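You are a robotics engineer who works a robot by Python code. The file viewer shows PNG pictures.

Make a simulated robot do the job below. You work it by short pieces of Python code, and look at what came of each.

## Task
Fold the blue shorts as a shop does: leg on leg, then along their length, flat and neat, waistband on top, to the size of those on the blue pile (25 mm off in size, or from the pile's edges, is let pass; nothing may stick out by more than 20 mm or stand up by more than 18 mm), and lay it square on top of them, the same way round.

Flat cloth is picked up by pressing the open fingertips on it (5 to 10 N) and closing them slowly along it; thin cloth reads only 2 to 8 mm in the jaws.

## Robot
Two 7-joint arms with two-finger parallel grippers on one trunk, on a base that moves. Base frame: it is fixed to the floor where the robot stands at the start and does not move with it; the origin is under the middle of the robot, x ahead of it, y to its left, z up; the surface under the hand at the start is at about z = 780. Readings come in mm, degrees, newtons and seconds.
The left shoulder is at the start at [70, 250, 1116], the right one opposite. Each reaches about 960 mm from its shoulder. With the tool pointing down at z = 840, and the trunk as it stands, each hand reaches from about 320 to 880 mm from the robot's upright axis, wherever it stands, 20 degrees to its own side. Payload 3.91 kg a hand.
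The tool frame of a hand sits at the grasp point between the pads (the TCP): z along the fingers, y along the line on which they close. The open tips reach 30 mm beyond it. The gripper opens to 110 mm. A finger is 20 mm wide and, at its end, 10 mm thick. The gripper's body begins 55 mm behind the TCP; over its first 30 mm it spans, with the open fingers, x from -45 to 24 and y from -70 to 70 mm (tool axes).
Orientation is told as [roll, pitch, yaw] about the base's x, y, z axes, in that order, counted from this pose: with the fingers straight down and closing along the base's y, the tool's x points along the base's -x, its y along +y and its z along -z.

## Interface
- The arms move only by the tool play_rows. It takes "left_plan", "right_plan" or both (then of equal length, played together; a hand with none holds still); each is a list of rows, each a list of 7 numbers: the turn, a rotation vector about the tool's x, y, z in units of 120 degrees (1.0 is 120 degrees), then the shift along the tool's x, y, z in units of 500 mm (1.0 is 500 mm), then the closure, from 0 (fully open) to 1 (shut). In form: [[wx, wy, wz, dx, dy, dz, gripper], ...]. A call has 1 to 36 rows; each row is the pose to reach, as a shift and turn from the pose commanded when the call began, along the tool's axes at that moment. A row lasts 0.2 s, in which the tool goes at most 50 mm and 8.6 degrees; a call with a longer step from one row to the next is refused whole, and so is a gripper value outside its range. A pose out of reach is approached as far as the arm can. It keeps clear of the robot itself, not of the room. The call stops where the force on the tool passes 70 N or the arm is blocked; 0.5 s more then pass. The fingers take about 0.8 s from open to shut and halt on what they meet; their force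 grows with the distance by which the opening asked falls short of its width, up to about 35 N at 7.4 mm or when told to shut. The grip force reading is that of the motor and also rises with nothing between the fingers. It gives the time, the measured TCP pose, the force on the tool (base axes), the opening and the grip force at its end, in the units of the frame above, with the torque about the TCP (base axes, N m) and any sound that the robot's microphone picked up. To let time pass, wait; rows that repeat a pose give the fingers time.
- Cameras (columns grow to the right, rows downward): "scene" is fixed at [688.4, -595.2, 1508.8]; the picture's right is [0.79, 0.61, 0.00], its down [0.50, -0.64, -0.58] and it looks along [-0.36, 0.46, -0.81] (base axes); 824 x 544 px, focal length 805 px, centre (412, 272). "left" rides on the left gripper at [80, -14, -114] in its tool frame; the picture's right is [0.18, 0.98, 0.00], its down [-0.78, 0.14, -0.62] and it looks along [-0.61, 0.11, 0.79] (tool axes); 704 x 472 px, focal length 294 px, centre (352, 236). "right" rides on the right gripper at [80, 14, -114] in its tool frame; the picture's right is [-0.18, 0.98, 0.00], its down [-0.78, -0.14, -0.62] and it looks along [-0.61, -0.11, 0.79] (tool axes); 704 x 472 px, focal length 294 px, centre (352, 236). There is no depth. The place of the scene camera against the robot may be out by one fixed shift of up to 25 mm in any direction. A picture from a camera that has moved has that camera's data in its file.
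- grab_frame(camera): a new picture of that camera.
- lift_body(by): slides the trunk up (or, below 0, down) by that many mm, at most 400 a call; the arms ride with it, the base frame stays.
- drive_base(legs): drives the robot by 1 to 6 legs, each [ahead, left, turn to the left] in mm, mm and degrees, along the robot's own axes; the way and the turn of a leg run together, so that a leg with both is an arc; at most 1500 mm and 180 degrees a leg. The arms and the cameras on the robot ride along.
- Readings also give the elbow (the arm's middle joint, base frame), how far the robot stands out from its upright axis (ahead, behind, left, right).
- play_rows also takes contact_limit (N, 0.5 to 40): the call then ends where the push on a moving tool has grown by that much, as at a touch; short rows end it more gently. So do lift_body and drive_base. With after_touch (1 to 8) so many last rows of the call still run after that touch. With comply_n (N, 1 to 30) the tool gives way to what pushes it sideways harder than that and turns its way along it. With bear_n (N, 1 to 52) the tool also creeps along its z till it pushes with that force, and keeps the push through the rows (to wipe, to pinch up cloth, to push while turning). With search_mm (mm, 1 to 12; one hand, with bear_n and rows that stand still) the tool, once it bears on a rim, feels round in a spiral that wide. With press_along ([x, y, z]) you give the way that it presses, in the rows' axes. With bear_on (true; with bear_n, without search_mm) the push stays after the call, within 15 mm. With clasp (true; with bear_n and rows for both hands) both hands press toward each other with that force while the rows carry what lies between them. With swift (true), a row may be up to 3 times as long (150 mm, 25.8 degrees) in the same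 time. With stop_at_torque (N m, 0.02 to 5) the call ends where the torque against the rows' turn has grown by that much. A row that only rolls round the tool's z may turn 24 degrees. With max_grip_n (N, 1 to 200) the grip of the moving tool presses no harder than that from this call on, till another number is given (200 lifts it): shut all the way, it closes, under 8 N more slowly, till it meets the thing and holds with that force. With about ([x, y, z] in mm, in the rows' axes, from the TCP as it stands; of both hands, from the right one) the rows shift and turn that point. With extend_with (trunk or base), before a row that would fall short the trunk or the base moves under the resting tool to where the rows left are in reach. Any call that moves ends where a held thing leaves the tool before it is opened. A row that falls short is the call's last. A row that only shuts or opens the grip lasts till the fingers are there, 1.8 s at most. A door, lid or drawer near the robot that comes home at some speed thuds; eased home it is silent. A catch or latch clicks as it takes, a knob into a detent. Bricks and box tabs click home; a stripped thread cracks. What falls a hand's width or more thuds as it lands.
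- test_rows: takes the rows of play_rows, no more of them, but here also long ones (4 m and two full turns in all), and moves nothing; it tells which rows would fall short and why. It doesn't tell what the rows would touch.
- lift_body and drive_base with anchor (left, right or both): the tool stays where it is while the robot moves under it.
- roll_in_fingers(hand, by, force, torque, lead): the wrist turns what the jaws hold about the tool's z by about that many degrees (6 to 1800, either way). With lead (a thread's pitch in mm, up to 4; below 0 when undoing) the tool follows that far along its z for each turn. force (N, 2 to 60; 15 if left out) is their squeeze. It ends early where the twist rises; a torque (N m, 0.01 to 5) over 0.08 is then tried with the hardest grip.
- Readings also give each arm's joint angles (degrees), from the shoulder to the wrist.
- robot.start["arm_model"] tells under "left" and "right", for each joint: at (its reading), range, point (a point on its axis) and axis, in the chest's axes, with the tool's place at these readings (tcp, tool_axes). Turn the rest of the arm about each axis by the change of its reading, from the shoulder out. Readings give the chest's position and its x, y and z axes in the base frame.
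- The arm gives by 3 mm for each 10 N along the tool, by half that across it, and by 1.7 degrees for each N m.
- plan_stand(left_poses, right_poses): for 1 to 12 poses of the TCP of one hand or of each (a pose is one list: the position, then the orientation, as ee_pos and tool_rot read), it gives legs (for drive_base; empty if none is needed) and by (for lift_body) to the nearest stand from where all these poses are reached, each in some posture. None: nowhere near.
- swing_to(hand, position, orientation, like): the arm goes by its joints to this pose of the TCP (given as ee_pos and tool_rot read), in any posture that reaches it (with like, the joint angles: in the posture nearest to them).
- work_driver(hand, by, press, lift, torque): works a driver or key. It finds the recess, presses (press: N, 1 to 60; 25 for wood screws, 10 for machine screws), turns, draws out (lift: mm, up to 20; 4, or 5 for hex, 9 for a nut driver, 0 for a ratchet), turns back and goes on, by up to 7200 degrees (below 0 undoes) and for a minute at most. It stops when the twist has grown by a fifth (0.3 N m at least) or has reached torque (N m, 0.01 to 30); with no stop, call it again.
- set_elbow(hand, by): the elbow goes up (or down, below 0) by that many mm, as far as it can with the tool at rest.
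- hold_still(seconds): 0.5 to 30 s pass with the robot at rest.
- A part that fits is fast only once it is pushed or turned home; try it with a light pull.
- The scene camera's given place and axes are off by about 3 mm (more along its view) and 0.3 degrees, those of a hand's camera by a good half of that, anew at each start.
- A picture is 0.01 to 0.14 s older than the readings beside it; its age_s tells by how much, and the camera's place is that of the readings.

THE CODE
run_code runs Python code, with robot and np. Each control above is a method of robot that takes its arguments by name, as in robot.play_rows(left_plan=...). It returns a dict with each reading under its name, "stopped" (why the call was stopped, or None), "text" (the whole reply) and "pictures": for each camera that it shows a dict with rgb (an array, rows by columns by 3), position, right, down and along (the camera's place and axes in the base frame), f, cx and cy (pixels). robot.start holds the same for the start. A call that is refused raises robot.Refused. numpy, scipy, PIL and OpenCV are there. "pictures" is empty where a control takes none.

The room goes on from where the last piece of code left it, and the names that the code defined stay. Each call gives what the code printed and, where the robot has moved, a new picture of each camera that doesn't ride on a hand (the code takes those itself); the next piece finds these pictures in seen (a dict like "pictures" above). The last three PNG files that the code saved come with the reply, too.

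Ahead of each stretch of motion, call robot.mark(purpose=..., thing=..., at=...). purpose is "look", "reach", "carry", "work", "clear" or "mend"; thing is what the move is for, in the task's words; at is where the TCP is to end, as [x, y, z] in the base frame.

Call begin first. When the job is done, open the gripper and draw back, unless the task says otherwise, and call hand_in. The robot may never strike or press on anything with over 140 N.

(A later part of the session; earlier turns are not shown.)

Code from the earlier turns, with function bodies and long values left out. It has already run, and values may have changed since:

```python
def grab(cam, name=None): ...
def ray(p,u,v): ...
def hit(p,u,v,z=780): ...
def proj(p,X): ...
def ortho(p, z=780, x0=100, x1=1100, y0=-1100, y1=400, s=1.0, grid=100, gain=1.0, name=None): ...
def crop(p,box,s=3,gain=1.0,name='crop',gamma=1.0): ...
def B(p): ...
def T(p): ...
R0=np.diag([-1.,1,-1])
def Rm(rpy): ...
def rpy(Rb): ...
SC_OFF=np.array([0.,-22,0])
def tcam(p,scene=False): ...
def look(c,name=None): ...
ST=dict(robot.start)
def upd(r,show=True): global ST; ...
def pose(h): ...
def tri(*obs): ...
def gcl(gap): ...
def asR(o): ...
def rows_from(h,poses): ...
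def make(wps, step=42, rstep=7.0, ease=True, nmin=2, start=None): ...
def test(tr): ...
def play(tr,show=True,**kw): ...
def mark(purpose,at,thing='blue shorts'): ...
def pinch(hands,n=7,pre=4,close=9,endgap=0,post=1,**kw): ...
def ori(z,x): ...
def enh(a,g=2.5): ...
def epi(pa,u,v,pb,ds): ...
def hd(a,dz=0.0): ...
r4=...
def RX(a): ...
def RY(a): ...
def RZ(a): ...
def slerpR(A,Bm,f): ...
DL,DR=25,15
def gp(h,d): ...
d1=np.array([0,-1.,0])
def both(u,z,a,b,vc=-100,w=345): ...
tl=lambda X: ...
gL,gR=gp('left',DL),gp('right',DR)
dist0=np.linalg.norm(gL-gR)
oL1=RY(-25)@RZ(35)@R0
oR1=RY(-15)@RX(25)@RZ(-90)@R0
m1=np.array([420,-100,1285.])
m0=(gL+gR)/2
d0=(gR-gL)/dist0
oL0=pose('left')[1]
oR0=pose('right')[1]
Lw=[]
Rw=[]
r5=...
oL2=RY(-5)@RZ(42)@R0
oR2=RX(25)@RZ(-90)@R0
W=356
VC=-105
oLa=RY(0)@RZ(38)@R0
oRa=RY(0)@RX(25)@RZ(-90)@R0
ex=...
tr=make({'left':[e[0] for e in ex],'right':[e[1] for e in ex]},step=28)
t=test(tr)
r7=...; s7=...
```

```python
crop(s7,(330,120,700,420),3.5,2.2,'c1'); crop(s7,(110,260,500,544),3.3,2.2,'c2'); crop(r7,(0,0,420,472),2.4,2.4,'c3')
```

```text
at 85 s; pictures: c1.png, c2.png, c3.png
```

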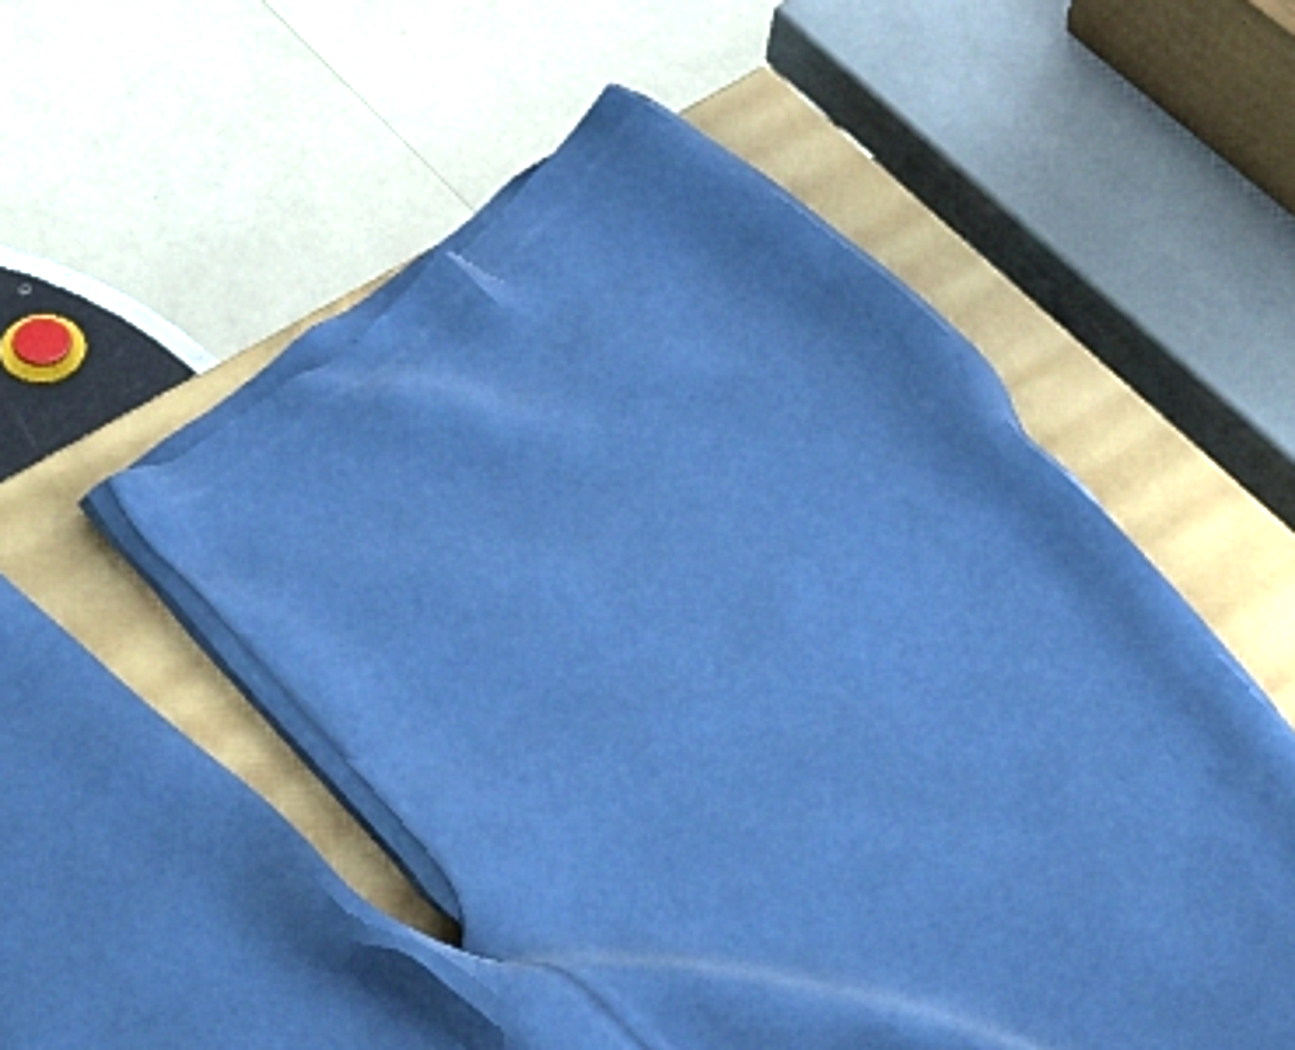

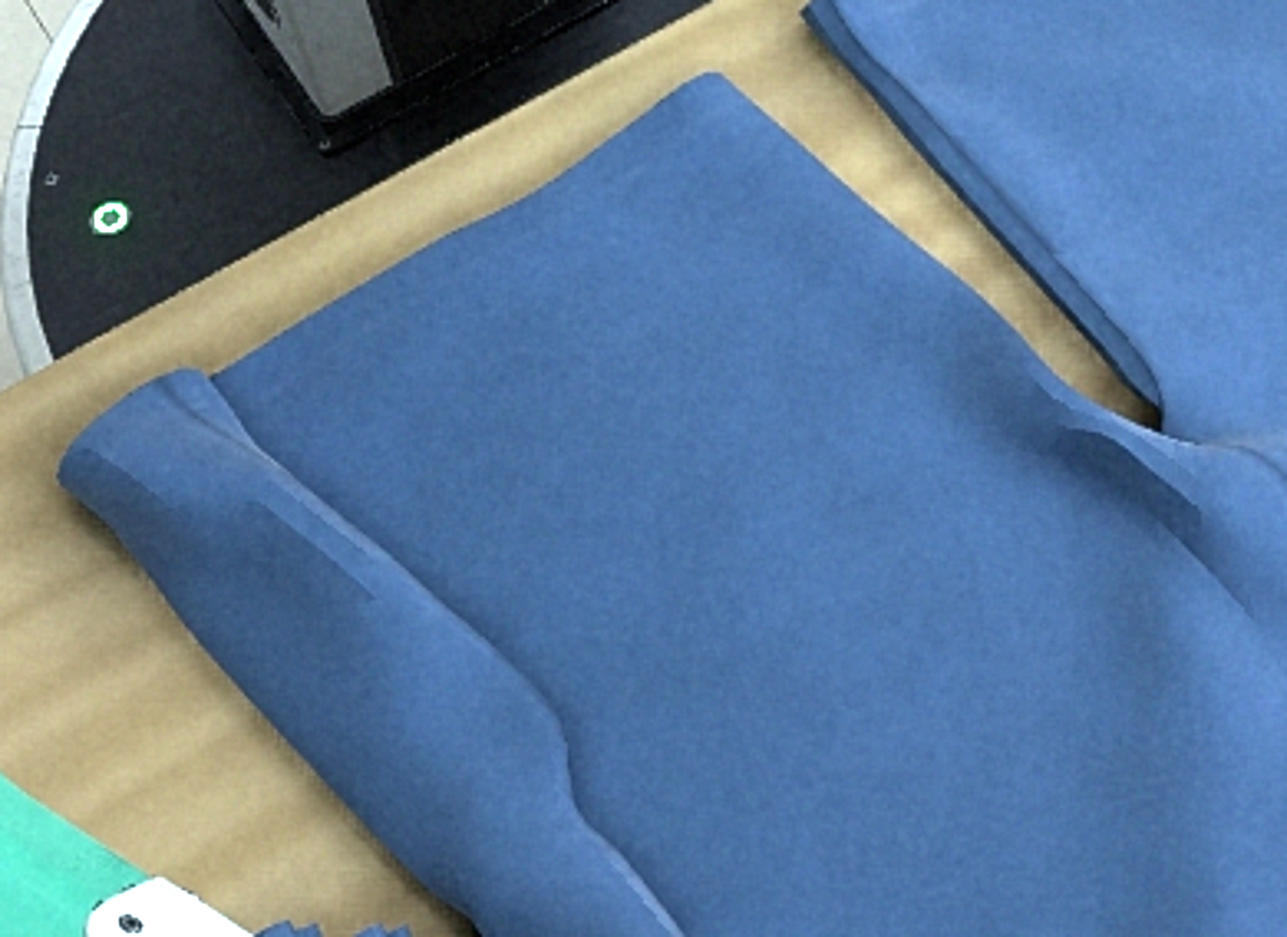

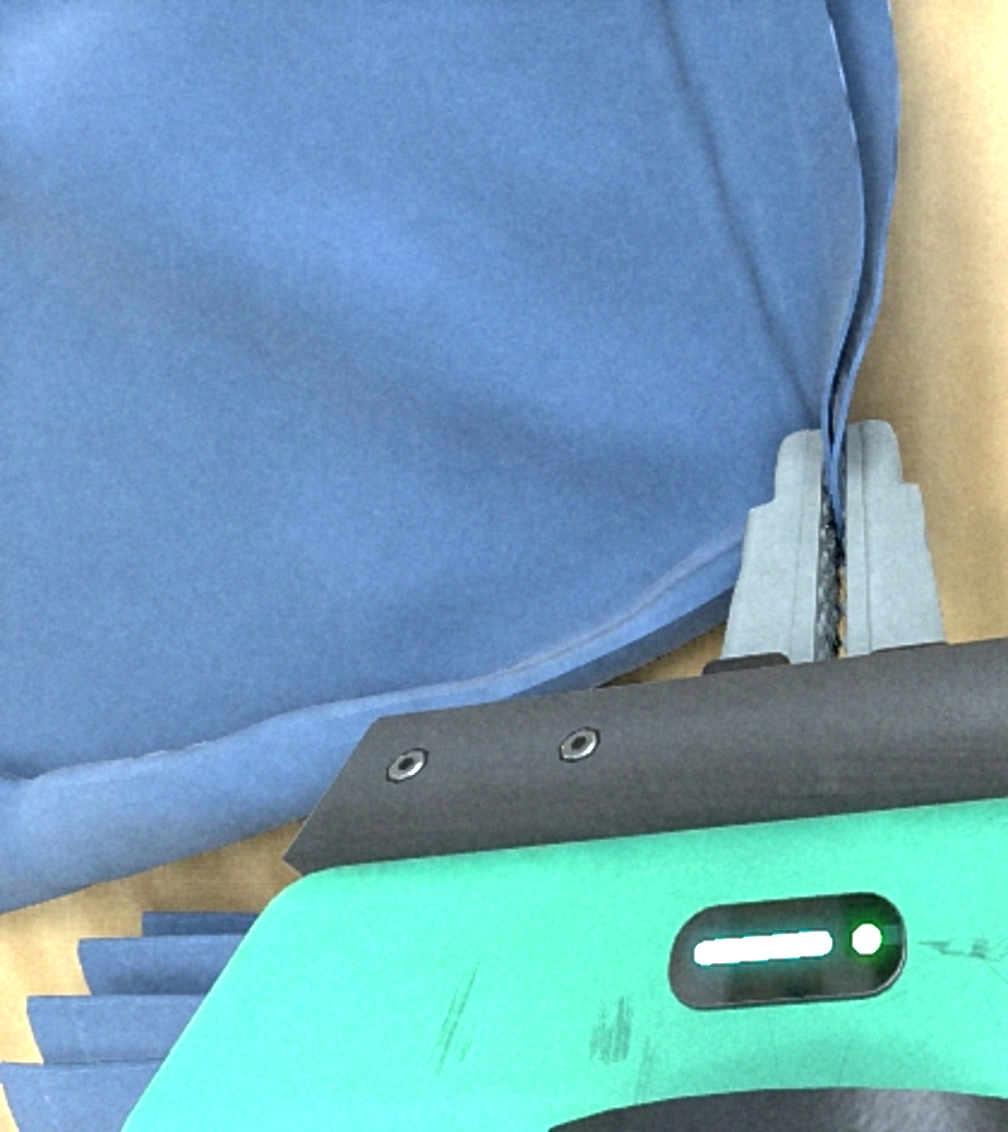

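```python
p,Rr=pose('left')
mark('clear',[405,40,940])
tr={'left':[(p+[2,3,-7],Rr,gcl(0)),(p+[3,5,-10],Rr,gcl(20)),(p+[3,5,-10],Rr,gcl(45))]}
tr2=make({'left':[(p+[0,8,60],Rr,50),([620,60,960],[0,0,20],50),([405,40,945],[0,0,0],50)]},start={'left':tr['left'][-1]})
tr['left']+=tr2['left']; t=test(tr)
if 'every row' in t['text']:
    play(tr)
    l8=look('left','left'); s8=look('scene')
    ortho(l8,z=785,x0=300,x1=900,y0=-500,y1=300,s=1.5,grid=50,gain=1.6,name='o_left')
    ortho(s8,z=785,x0=300,x1=900,y0=-500,y1=300,s=1.5,grid=50,gain=1.6,name='o_scene')
```

```text
17 rows: every row is in reach
t 89.0 stopped: None
  left [404.8  40.4 943.9] [-0.1 -0.2 -0.1] F [ 0.4 -0.2 -0.4] gap 49.4 gf 0.1 j [108, 45, -105, 138, -84, 79, -90] elb [ 377.  404. 1203.]
  right [ 814.8 -289.9  820.8] [  0.   24.4 -89.9] F [-1.1 -0.1  2.3] gap 3.2 gf 35.0 j [84, 22, -99, 46, -63, 69, -73] elb [ 472. -500. 1073.]
at 89 s; pictures: scene, left.png, o_left.png, o_scene.png
```

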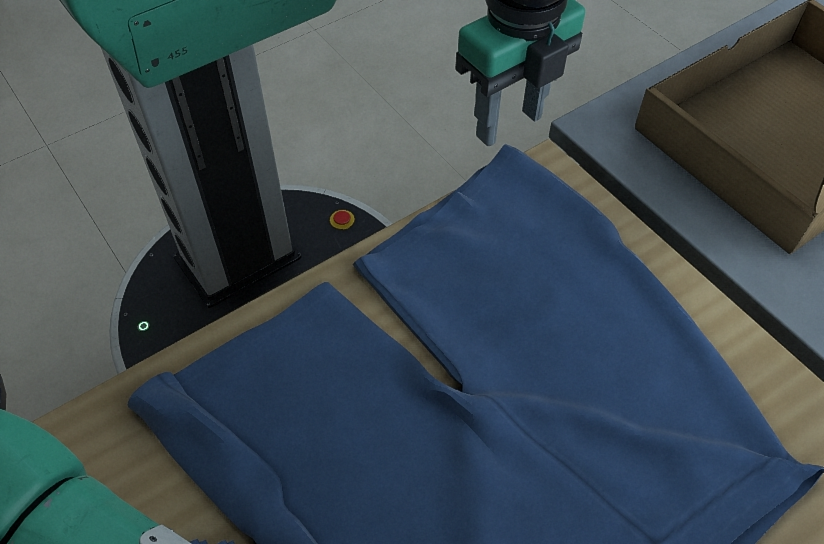

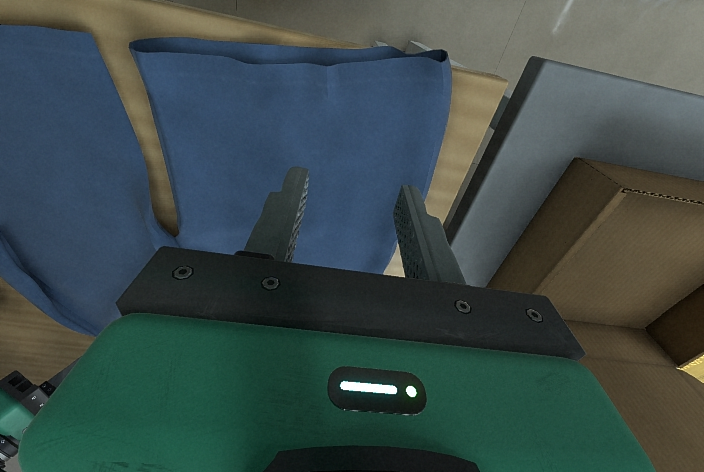

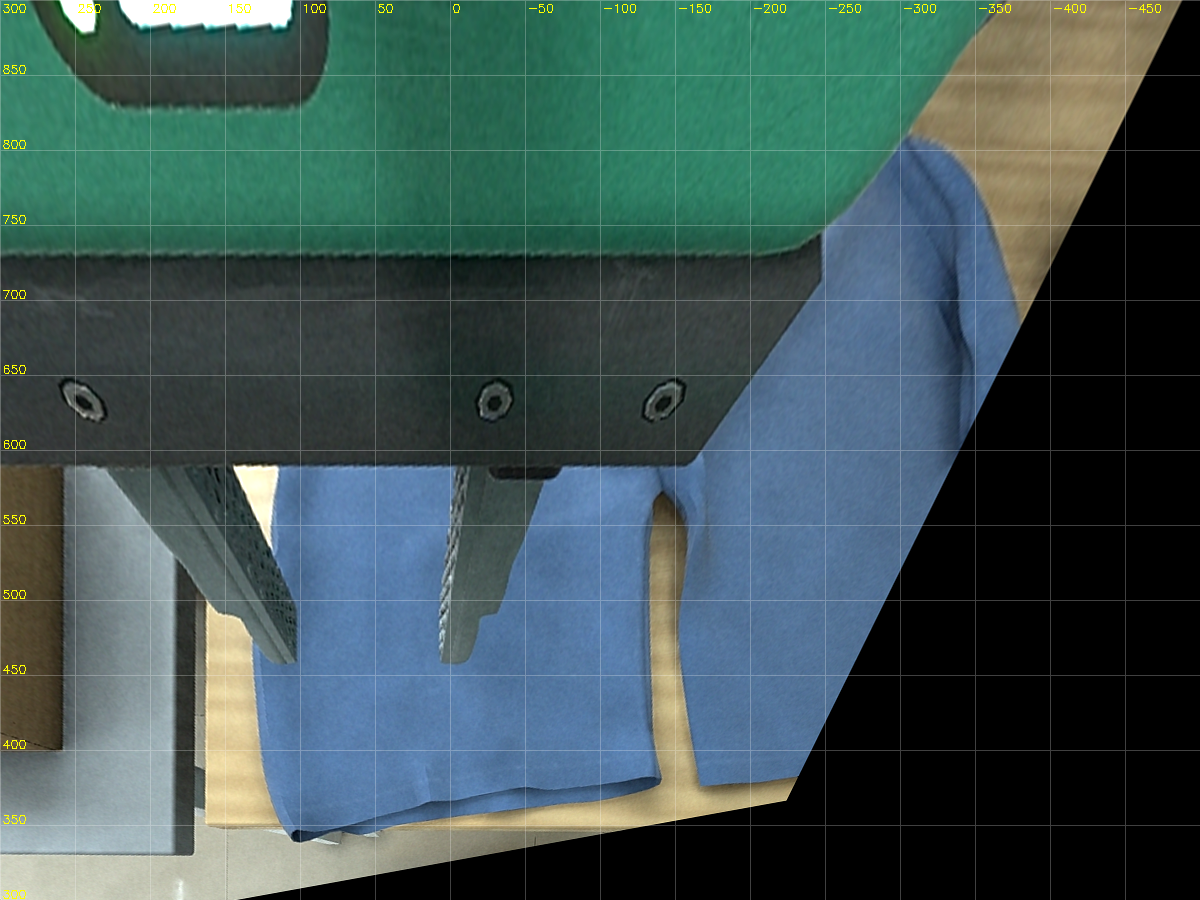

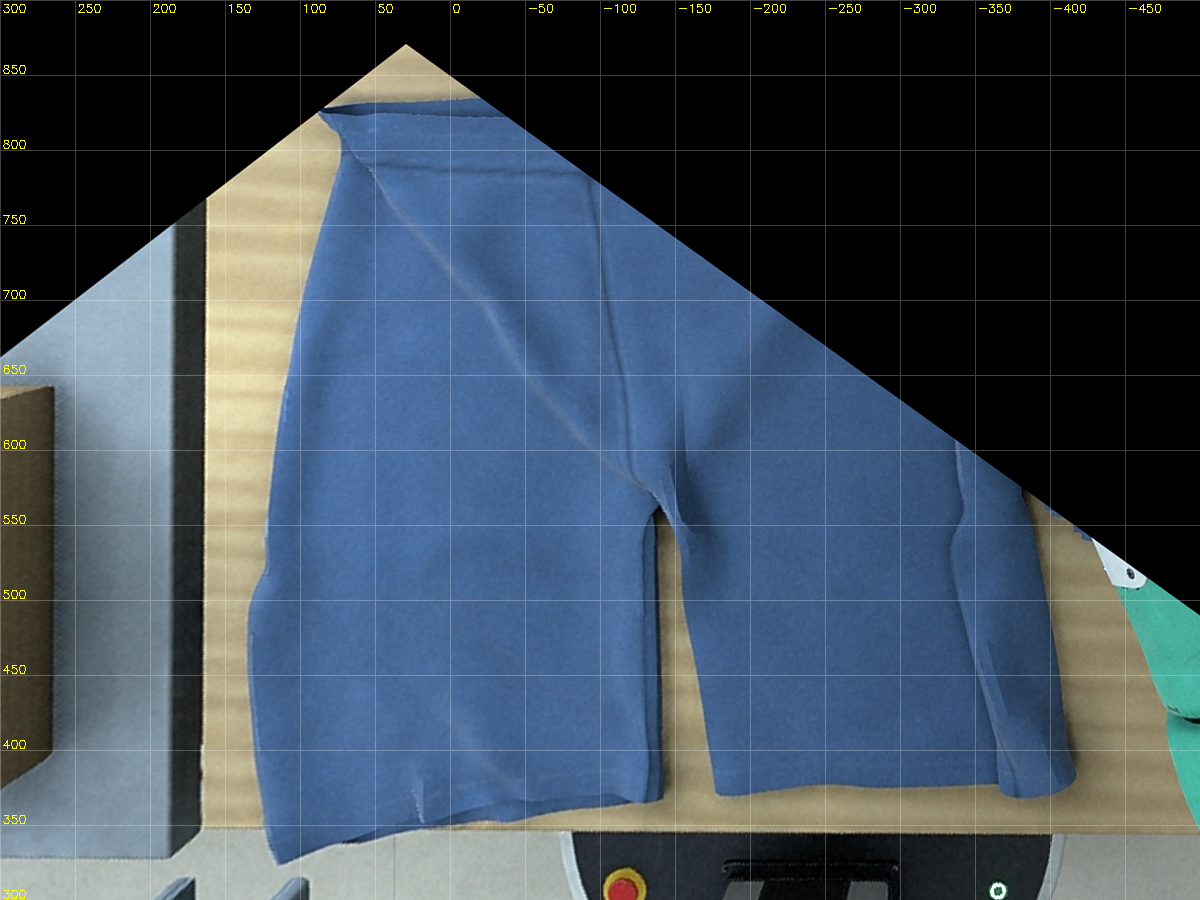

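```python
crop(l8,(330,20,480,200),6,2.0,'c1')
for nm,a,b in [('L outer',(445,51),(505,144)),('L inner',(130,45),(353,264)),('R inner',(91,33),(326,282)),('table corner',(508,80),(550,139)),('crotch',(176,237),(463,391))]:
    print(nm,tri((l8,*a),(s8,*b)))
```

```text
L outer (array([338.8,  98.5, 806.1]), [[1.0, 1.1], [-0.9, 0.2]])
L inner (array([ 375.3, -140.1,  789.4]), [[-6.2, -5.8], [3.9, 1.3]])
R inner (array([ 373.6, -174.2,  780.1]), [[-8.1, -7.1], [4.7, 1.8]])
table corner (array([350.2, 164.3, 784.6]), [[1.5, 1.1], [-1.2, 0.6]])
crotch (array([ 567.2, -138.1,  789.8]), [[-1.8, -1.1], [2.2, -0.0]])
at 89 s; pictures: c1.png
```

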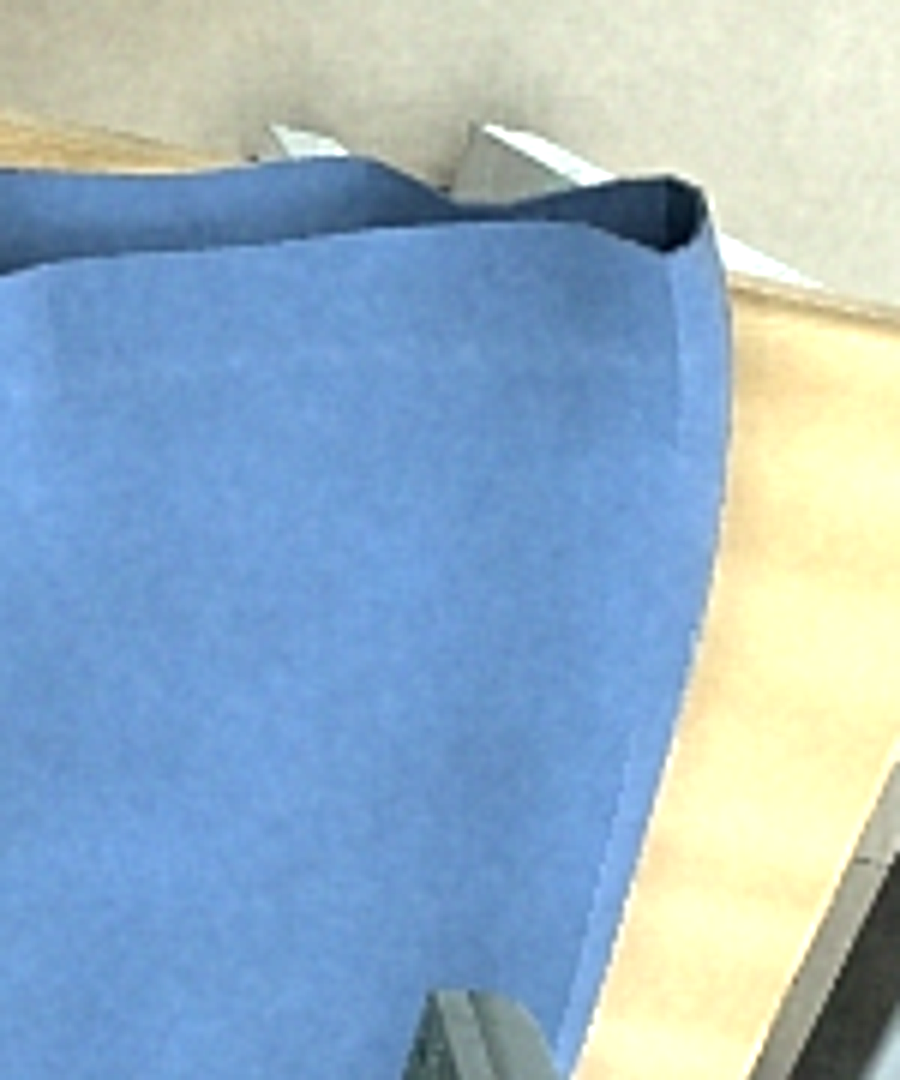

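```python
o=Rm([0,0,-6]); g=np.array([367,107,817.])
tr=make({'left':[([372,100,860],o,50),(g,o,50)]},step=32)
tr['left']+=[(g,o,gcl(x)) for x in [32,15,0,0]]
mark('reach',g); play(tr)
l9=look('left'); crop(l9,(200,0,560,280),3,2.0,'c1')
```

```text
t 101.7 stopped: None
  left [366.7 107.  816.5] [ 0.1  0.3 -6. ] F [0.  0.5 0. ] gap 2.7 gf 4.0 j [94, 57, -118, 142, -109, 73, -98] elb [ 331.  457. 1122.]
  right [ 814.6 -289.8  821. ] [  0.   24.4 -89.9] F [-1.  -0.3  2.1] gap 3.2 gf 34.9 j [84, 22, -99, 46, -63, 69, -73] elb [ 472. -499. 1072.]
at 102 s; pictures: scene, c1.png
```

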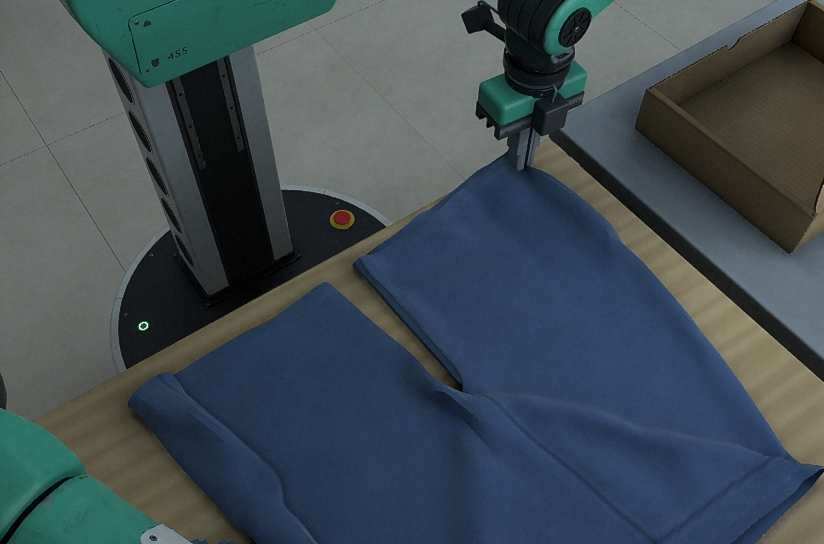

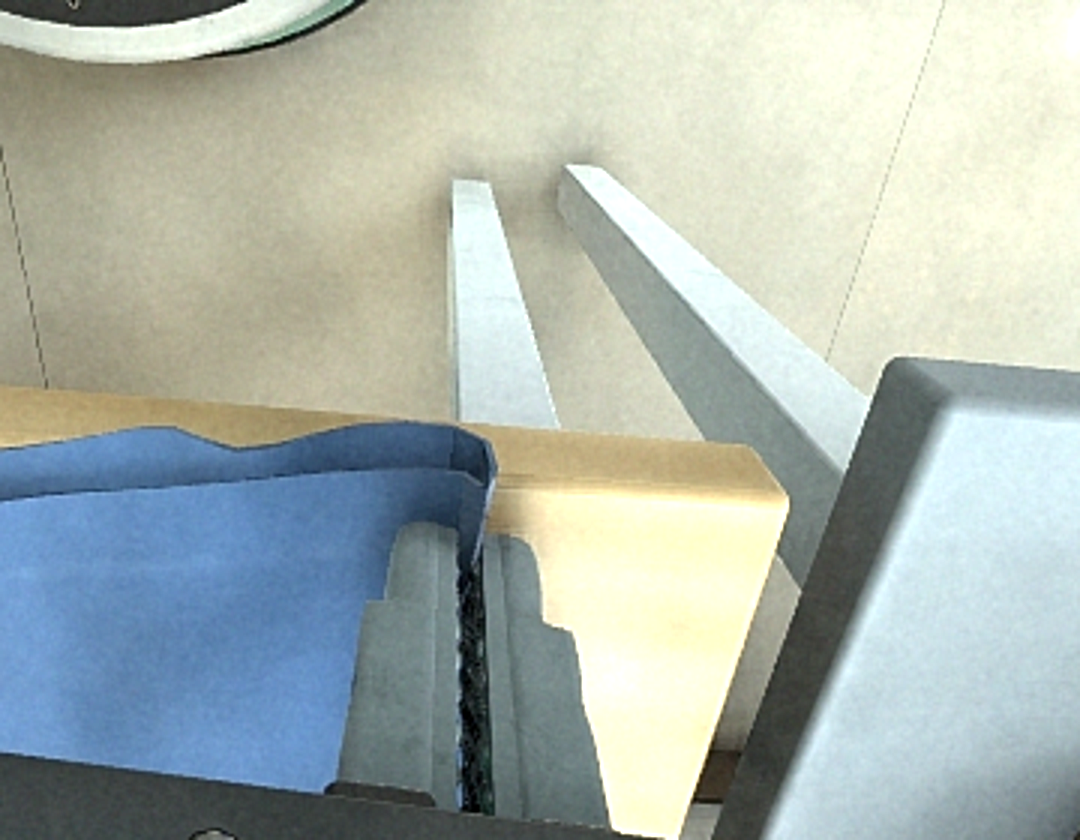

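```python
print(tri((l9,515,133),(s8,553,122)),tri((l9,463,166),(s8,550,139)))
mark('work',[378,152,817])
tr={'left':[(np.array(q,float),o,gcl(gp_)) for q,gp_ in [([369,114,818],0),([373,125,818],0),([375,131,817],0),([375,131,816],16),([376,138,816],18),([377,146,816],18),([378,153,817],18),([378,154,830],18)]]}
tr['left']+=make({'left':[([385,100,900],None,30),([400,-200,950],[0,0,0],60)]},start={'left':tr['left'][-1]})['left']
t=test(tr)
if 'every row' in t['text']:
    play(tr)
    l9=look('left','left'); s9=look('scene')
    ortho(l9,z=785,x0=300,x1=900,y0=-500,y1=300,s=1.5,grid=50,gain=1.6,name='o_left')
    ortho(s9,z=785,x0=300,x1=900,y0=-500,y1=300,s=1.5,grid=50,gain=1.6,name='o_scene')
```

```text
(array([329.2, 188.2, 783.5]), [[3.2, 1.4], [-1.1, 0.8]]) (array([348.6, 167.2, 782.2]), [[1.2, 0.6], [-0.5, 0.3]])
19 rows: every row is in reach
t 106.2 stopped: None
  left [ 400.3 -200.9  950.5] [ 0.  -0.3 -0.1] F [-0.3  0.3 -0.2] gap 59.4 gf 0.1 j [106, 5, -99, 115, -79, 77, -73] elb [ 482.  151. 1223.]
  right [ 814.9 -290.7  820.7] [  0.   24.5 -89.9] F [-0.9  0.3  2.2] gap 3.2 gf 35.2 j [84, 22, -99, 46, -63, 69, -73] elb [ 472. -500. 1072.]
at 106 s; pictures: scene, left.png, o_left.png, o_scene.png
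```

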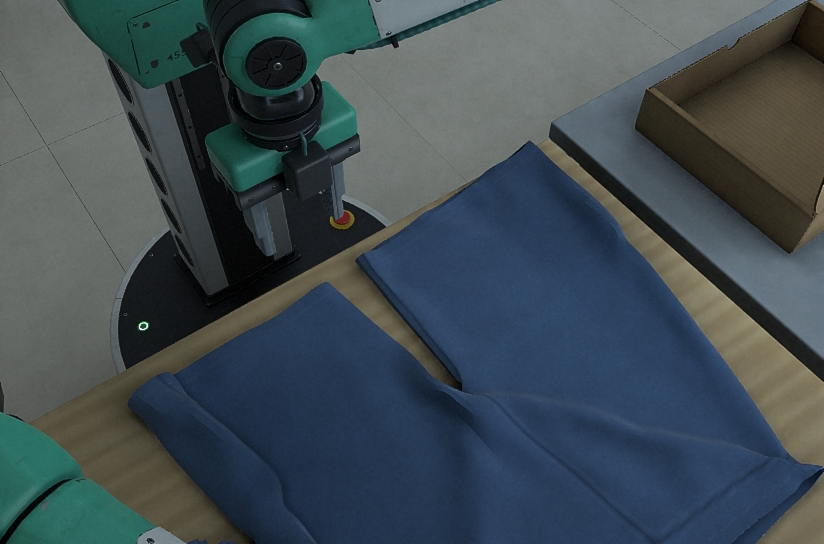

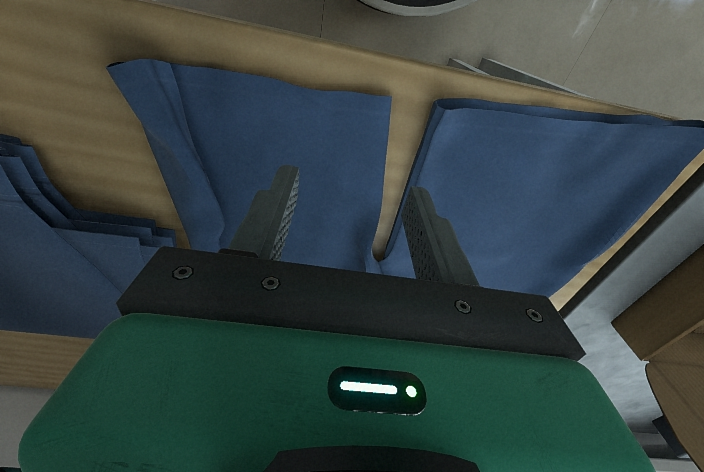

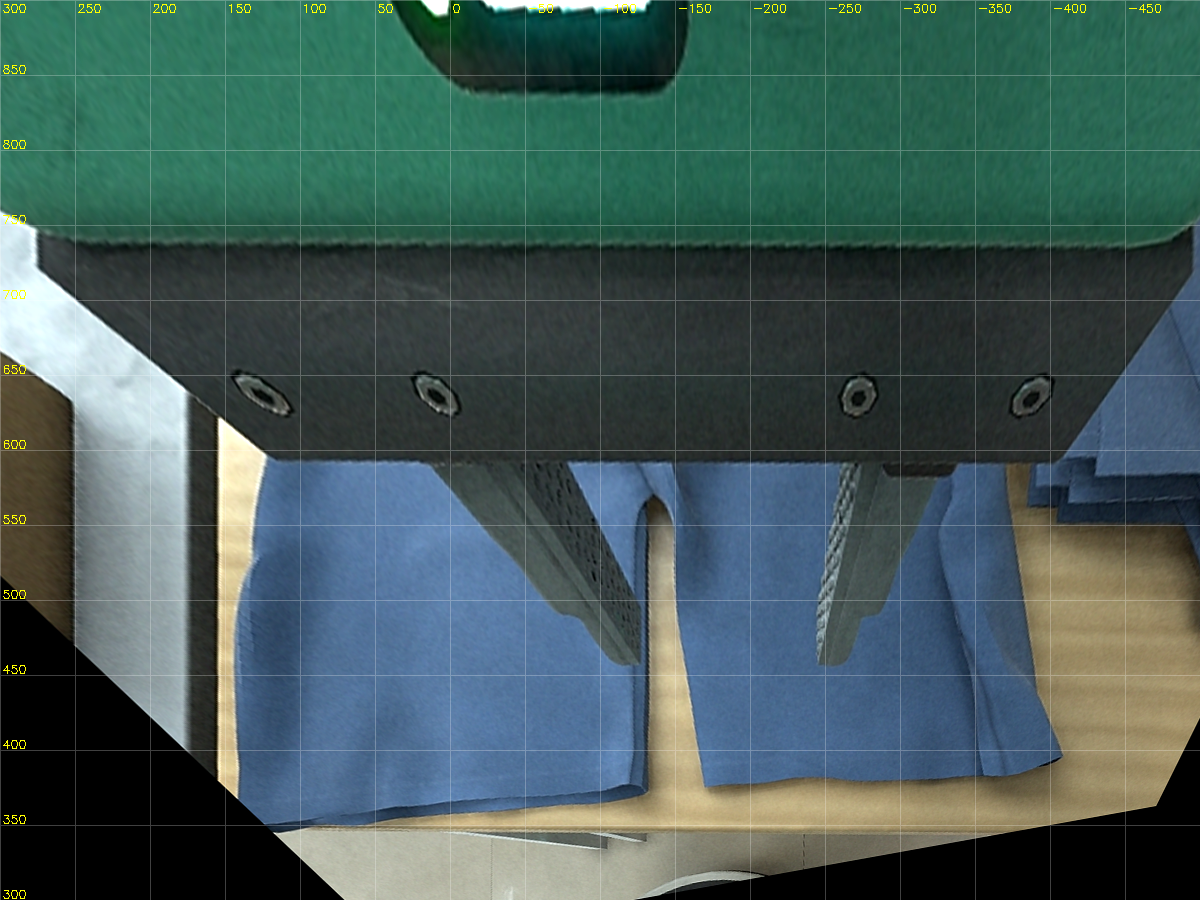

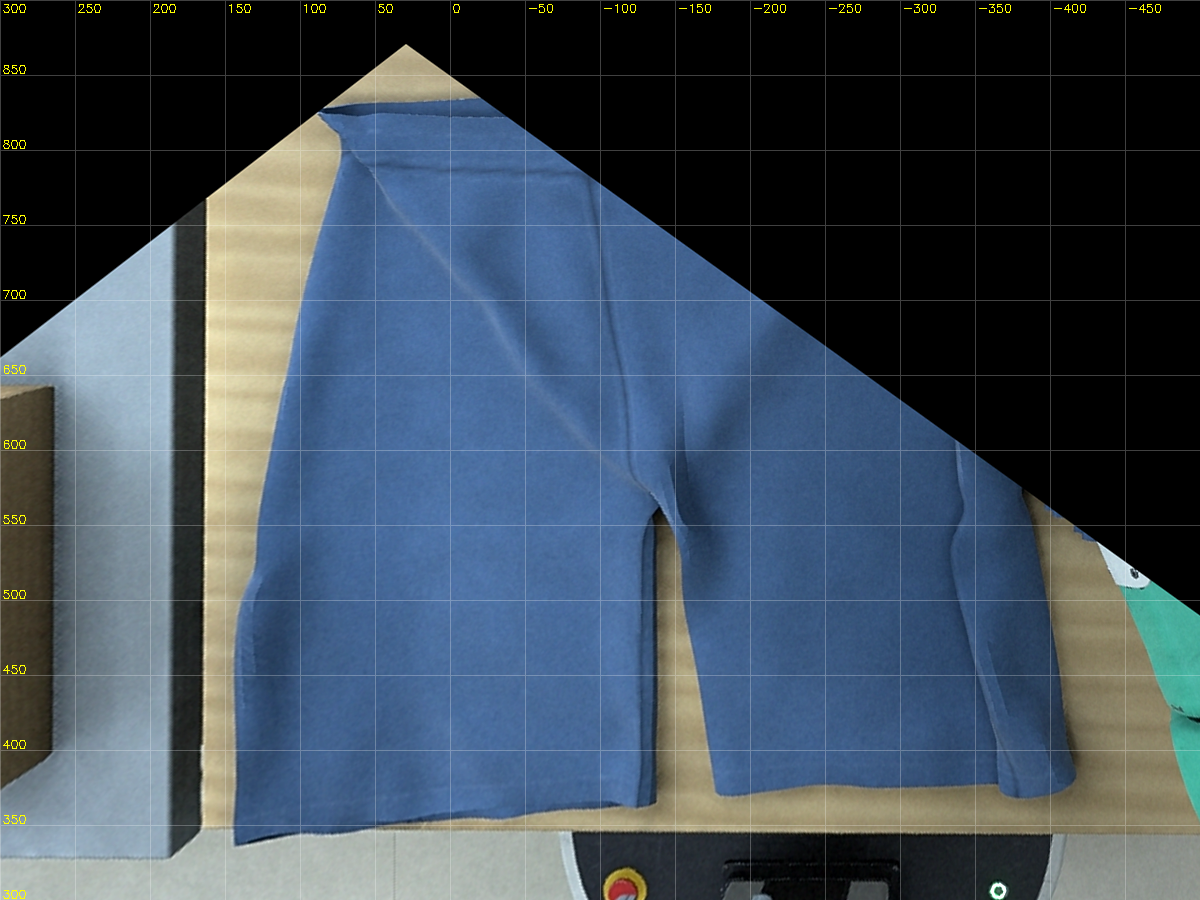

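```python
crop(l9,(90,40,260,270),5,2.3,'c1'); crop(s9,(115,350,315,544),5.5,2.5,'c2')
for nm,a,b in [('outer',(107,67),(128,403)),('flap corner',(171,63),(172,373)),('seam hem',(152,60),(158,376)),('kink',(224,222),(281,492))]:
    print(nm,tri((l9,*a),(s9,*b)))
```

```text
outer (array([ 390.7, -409.8,  791.6]), [[-11.3, -6.5], [7.8, 1.3]])
flap corner (array([ 380.4, -360.2,  785.5]), [[-8.7, -5.5], [6.6, 0.5]])
seam hem (array([ 379.4, -372.9,  790.7]), [[-10.2, -6.4], [7.4, 0.8]])
kink (array([ 546.5, -333.5,  776.6]), [[-4.1, -1.6], [5.1, -1.1]])
at 106 s; pictures: c1.png, c2.png
```

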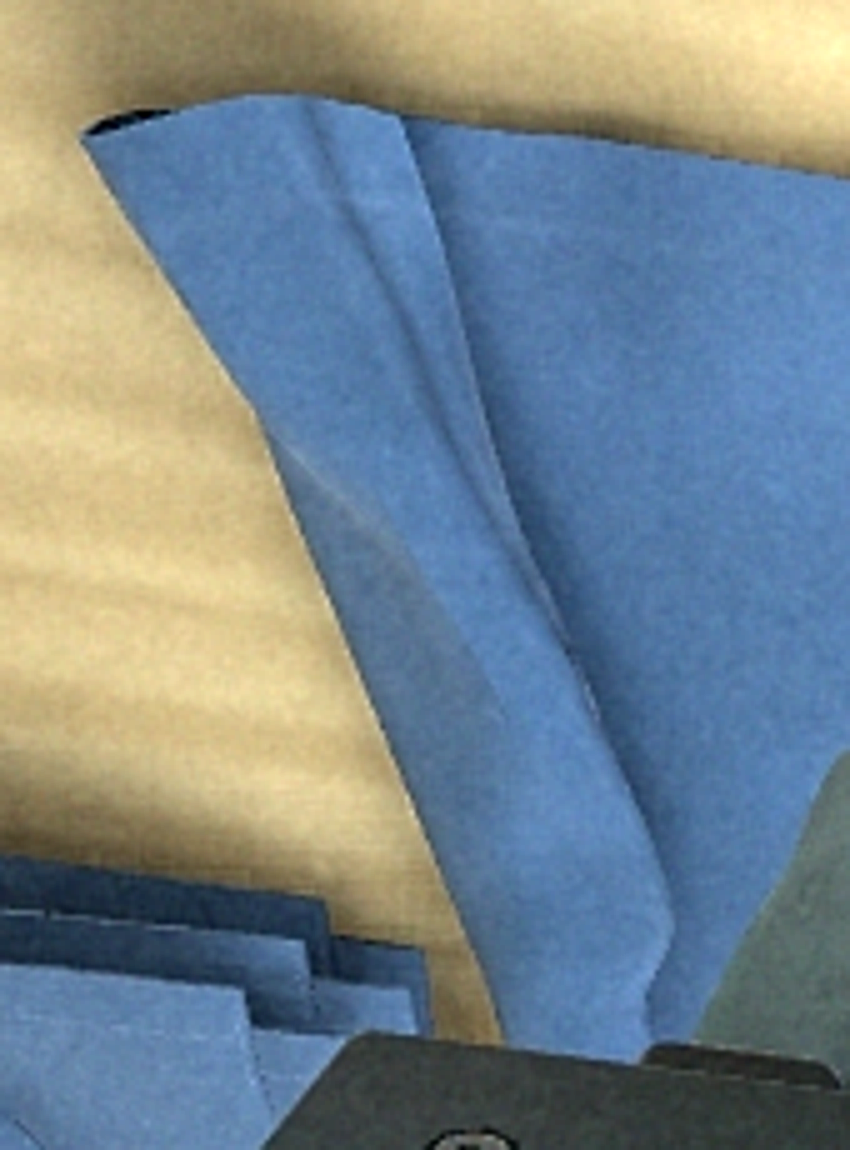

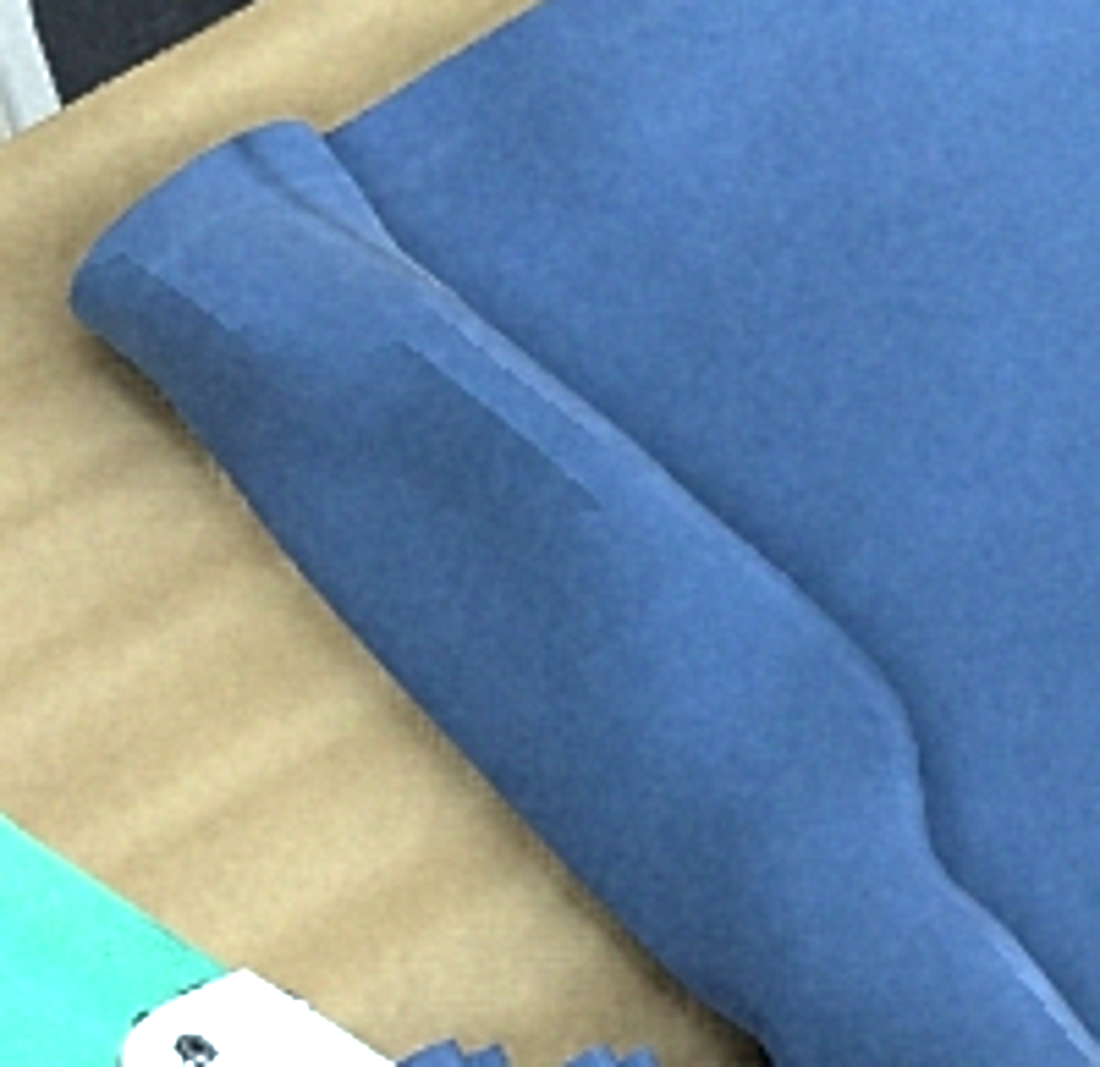

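```python
from scipy.optimize import least_squares
pr6=None
pts=[]
def tipmid(cam,h='right'):
    # tool pose from the hand camera's own data
    Cm=np.stack([cam['right'],cam['down'],cam['along']],1)
    p,Rr=pose(h); c=look(h); Cn=np.stack([c['right'],c['down'],c['along']],1)
    Rt=Cm@Cn.T@Rr; pt=cam['position']-Rt@(Rr.T@(c['position']-p))
    return pt+Rt@[10,0,29]
pts.append((tipmid(r4),(392.5,332.5),1.0))
pts.append((np.array([596.1,-233.1,1038.2])+Rm([-178,73.6,147.7])@[10,0,29],(394.1,281),1.0))
pts+= [(np.array([510.9,-282.8,789.8]),(300.9,435.7),1),(np.array([349,165,780.]),(550,139.5),1),
       (np.array([376,-168,785.]),(326,282),1),(np.array([731,-165,788.]),(555,546),0.5),(np.array([567,-138,790.]),(463,391),0.7)]
def res(x):
    c=dict(s9); c['position']=s9['position']+x
    return np.concatenate([(proj(c,X)[0]-uv)*w for X,uv,w in pts])
f=least_squares(res,np.zeros(3)); print(f.x,res(f.x).round(1), B(f.x)+SC_OFF)
SC_OFF=SC_OFF+B(f.x); s9=look('scene')
for nm,a,b in [('outer',(107,67),(128,403)),('flap corner',(171,63),(172,373)),('seam hem',(152,60),(158,376)),('kink',(224,222),(281,492)),('R inner',(391,96),(326,282))]:
    print(nm,tri((l9,*a),(s9,*b)))
print('L corner',hit(s9,530,141,790).round(),'L waist',hit(s9,823,468,795).round(),'L inner',hit(s9,357,260,785).round())
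```

```text
[-10.5529373   12.64513881 -23.08430797] [-2.5  0.5 -0.5  1.6  1.9 -3.2 -1.4 -2.1  3.9 -2.1  0.4  3.5 -0.1  2.5] [ -6.52695108  -6.87839523 -23.08430797]
outer (array([ 392.4, -401. ,  795.5]), [[-2.0, -1.1], [1.4, 0.2]])
flap corner (array([ 382.3, -353.3,  788.3]), [[-1.0, -0.6], [0.7, 0.1]])
seam hem (array([ 381.3, -365.5,  793.7]), [[-1.8, -1.1], [1.4, 0.1]])
kink (array([ 544.8, -327.4,  780.6]), [[-0.1, -0.0], [0.1, -0.0]])
R inner (array([ 375.6, -171.2,  784.5]), [[-1.6, -0.7], [1.2, -0.7]])
L corner [347. 135. 790.] L waist [816.  78. 795.] L inner [ 371. -130.  785.]
at 106 s; pictures: none, as the robot has not moved
```

```python
o=Rm([0,0,8])
sw=[([400,-310,860],o,30),([400,-314,816],o,30),([412,-425,816],o,30)]
test(make({'left':sw}))
```

```text
9 rows: left hand would fall short: row 9 (row 9: joint 2 at its end (1 is at the shoulder); short by 11.0 mm and 0.0 degrees; no clear posture reaches the last pose from here; it does with the base -71.0 mm ahead and -71.0 to the left; it does with the tool turned by [-15.0, 2.0, 0.0] degrees about the base axes; with extend_with the robot looks for a place from which the rows are in reach)
at 106 s; pictures: scene
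```

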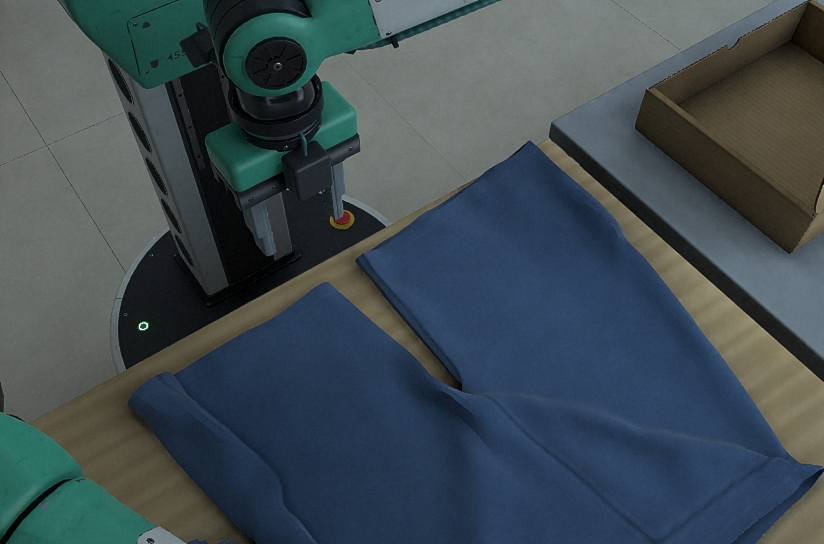

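```python
mark('reach',[400,-314,816])
upd(robot.drive_base(legs=[[0,-45,0]],anchor='right'))
r=upd(robot.set_elbow(hand='right',by=130))
print(T([*ST['robot x, y, heading'][:2],0]),ST['robot x, y, heading'][2])
sw=[([400,-310,860],o,30),([400,-314,816],o,30),([412,-440,816],o,30)]
test(make({'left':sw}))
```

```text
t 108.0 stopped: None
  left [ 400.4 -246.8  949.9] [ 0.1 -0.2 -0.2] F [-0.2  0.1  0.2] gap 59.4 gf 0.1 j [106, 5, -99, 115, -79, 77, -73] elb [ 482.  104. 1223.]
  right [ 814.6 -291.4  820.9] [  0.   24.7 -89.9] F [-0.3 -0.2  2.4] gap 3.2 gf 34.4 j [84, 19, -98, 46, -64, 68, -69] elb [ 480. -521. 1071.]
t 109.6 stopped: None
  left [ 399.9 -246.   950. ] [ 0.1 -0.2 -0.1] F [0.1 0.2 0.1] gap 59.4 gf 0.1 j [106, 5, -99, 115, -79, 77, -73] elb [ 482.  104. 1222.]
  right [ 814.4 -290.9  821.8] [  0.   24.8 -90. ] F [-0.7  0.1  1.4] gap 3.2 gf 35.2 j [99, 9, -147, 46, -12, 56, -86] elb [ 491. -466. 1162.]
[  25.35336642 -159.88329122    0.        ] -16.1
9 rows: every row is in reach
at 110 s; pictures: scene
```

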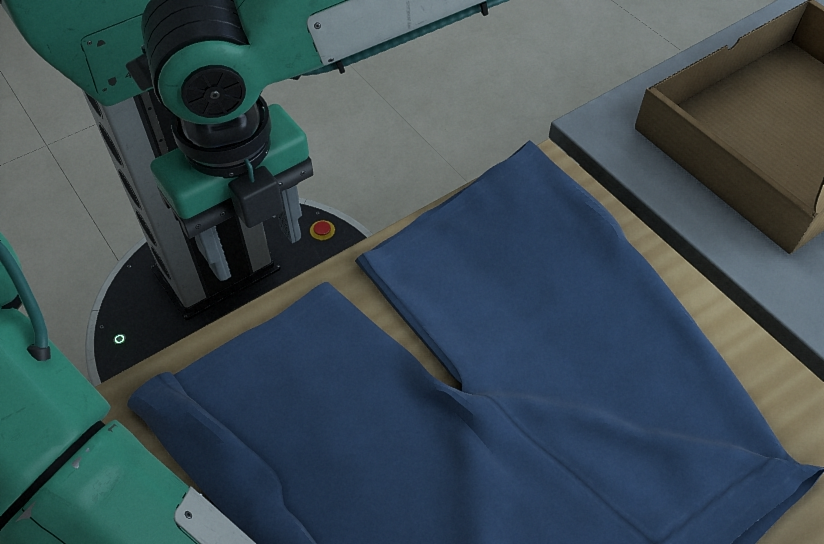

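```python
o=Rm([0,0,9])
mark('reach',[398,-313,815])
play(make({'left':[([398,-305,870],o,30),([398,-313,824],o,30)]},step=32),show=False)
r=play({'left':[(np.array([398,-313,z]),o,gcl(30)) for z in [821,818,816,814,812,810,808]]},contact_limit=2)
l10=look('left'); crop(l10,(150,40,520,280),3,2.3,'c1')
```

```text
t 114.0 stopped: stopped in row 7 (left hand): the force on the tool changed by as much as was asked; the commanded pose now lies on the row's line, as far along as the tool got
  left [ 398.6 -313.3  812.7] [-0.1  0.1  9.1] F [-0.2  0.2  1.2] gap 29.4 gf 0.1 j [95, -7, -111, 103, -90, 68, -61] elb [ 490.   18. 1142.]
  right [ 814.5 -291.6  821.4] [  0.   24.8 -90. ] F [-0.5  0.3  1.8] gap 3.2 gf 35.3 j [99, 9, -146, 46, -12, 56, -86] elb [ 491. -465. 1161.]
at 114 s; pictures: scene, c1.png
```

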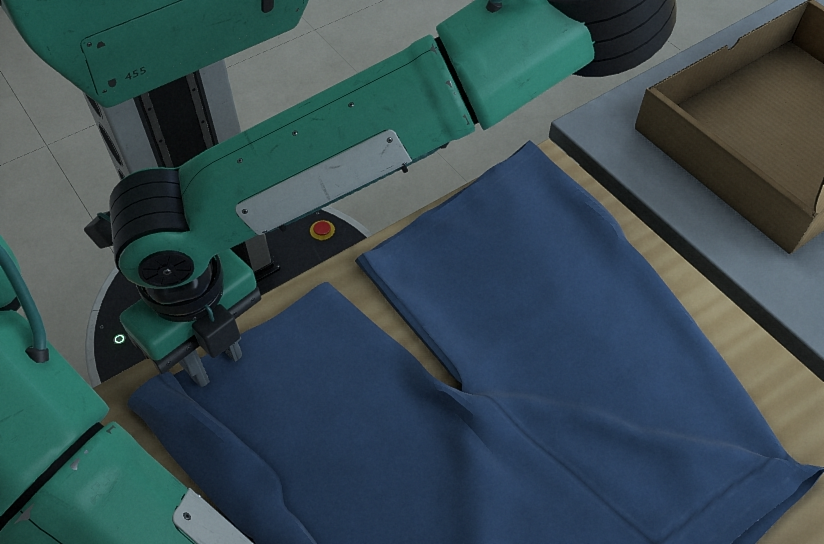

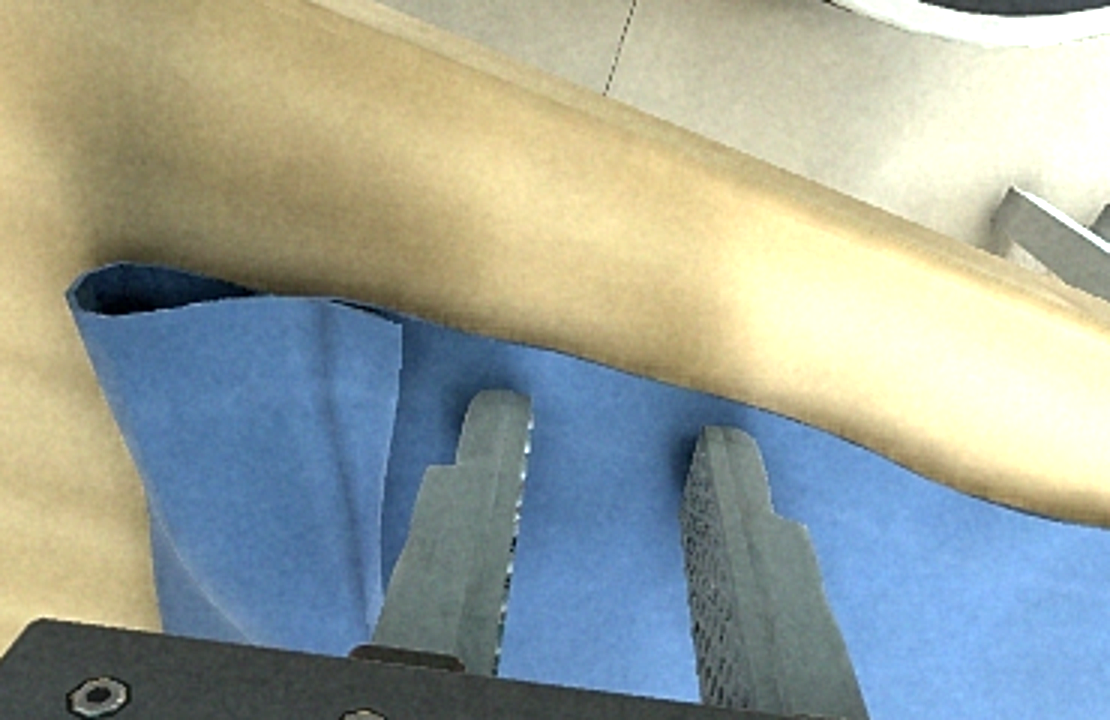

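```python
mark('work',[413,-402,814.2])
play(make({'left':[([399,-318,814.2],o,30),([413,-402,814.2],o,30)]},step=14))
l10=look('left'); crop(l10,(100,40,520,280),3,2.3,'c1')
```

```text
t 115.8 stopped: None
  left [ 413.2 -401.9  813.8] [0.1 0.1 9.1] F [-0.2  0.9  0.3] gap 29.4 gf 0.1 j [92, -18, -108, 86, -86, 71, -67] elb [ 471.  -55. 1124.]
  right [ 814.5 -291.8  821.4] [  0.   24.8 -90. ] F [-0.4  0.4  1.7] gap 3.2 gf 34.2 j [99, 9, -146, 46, -12, 56, -86] elb [ 491. -465. 1161.]
at 116 s; pictures: scene, c1.png
```

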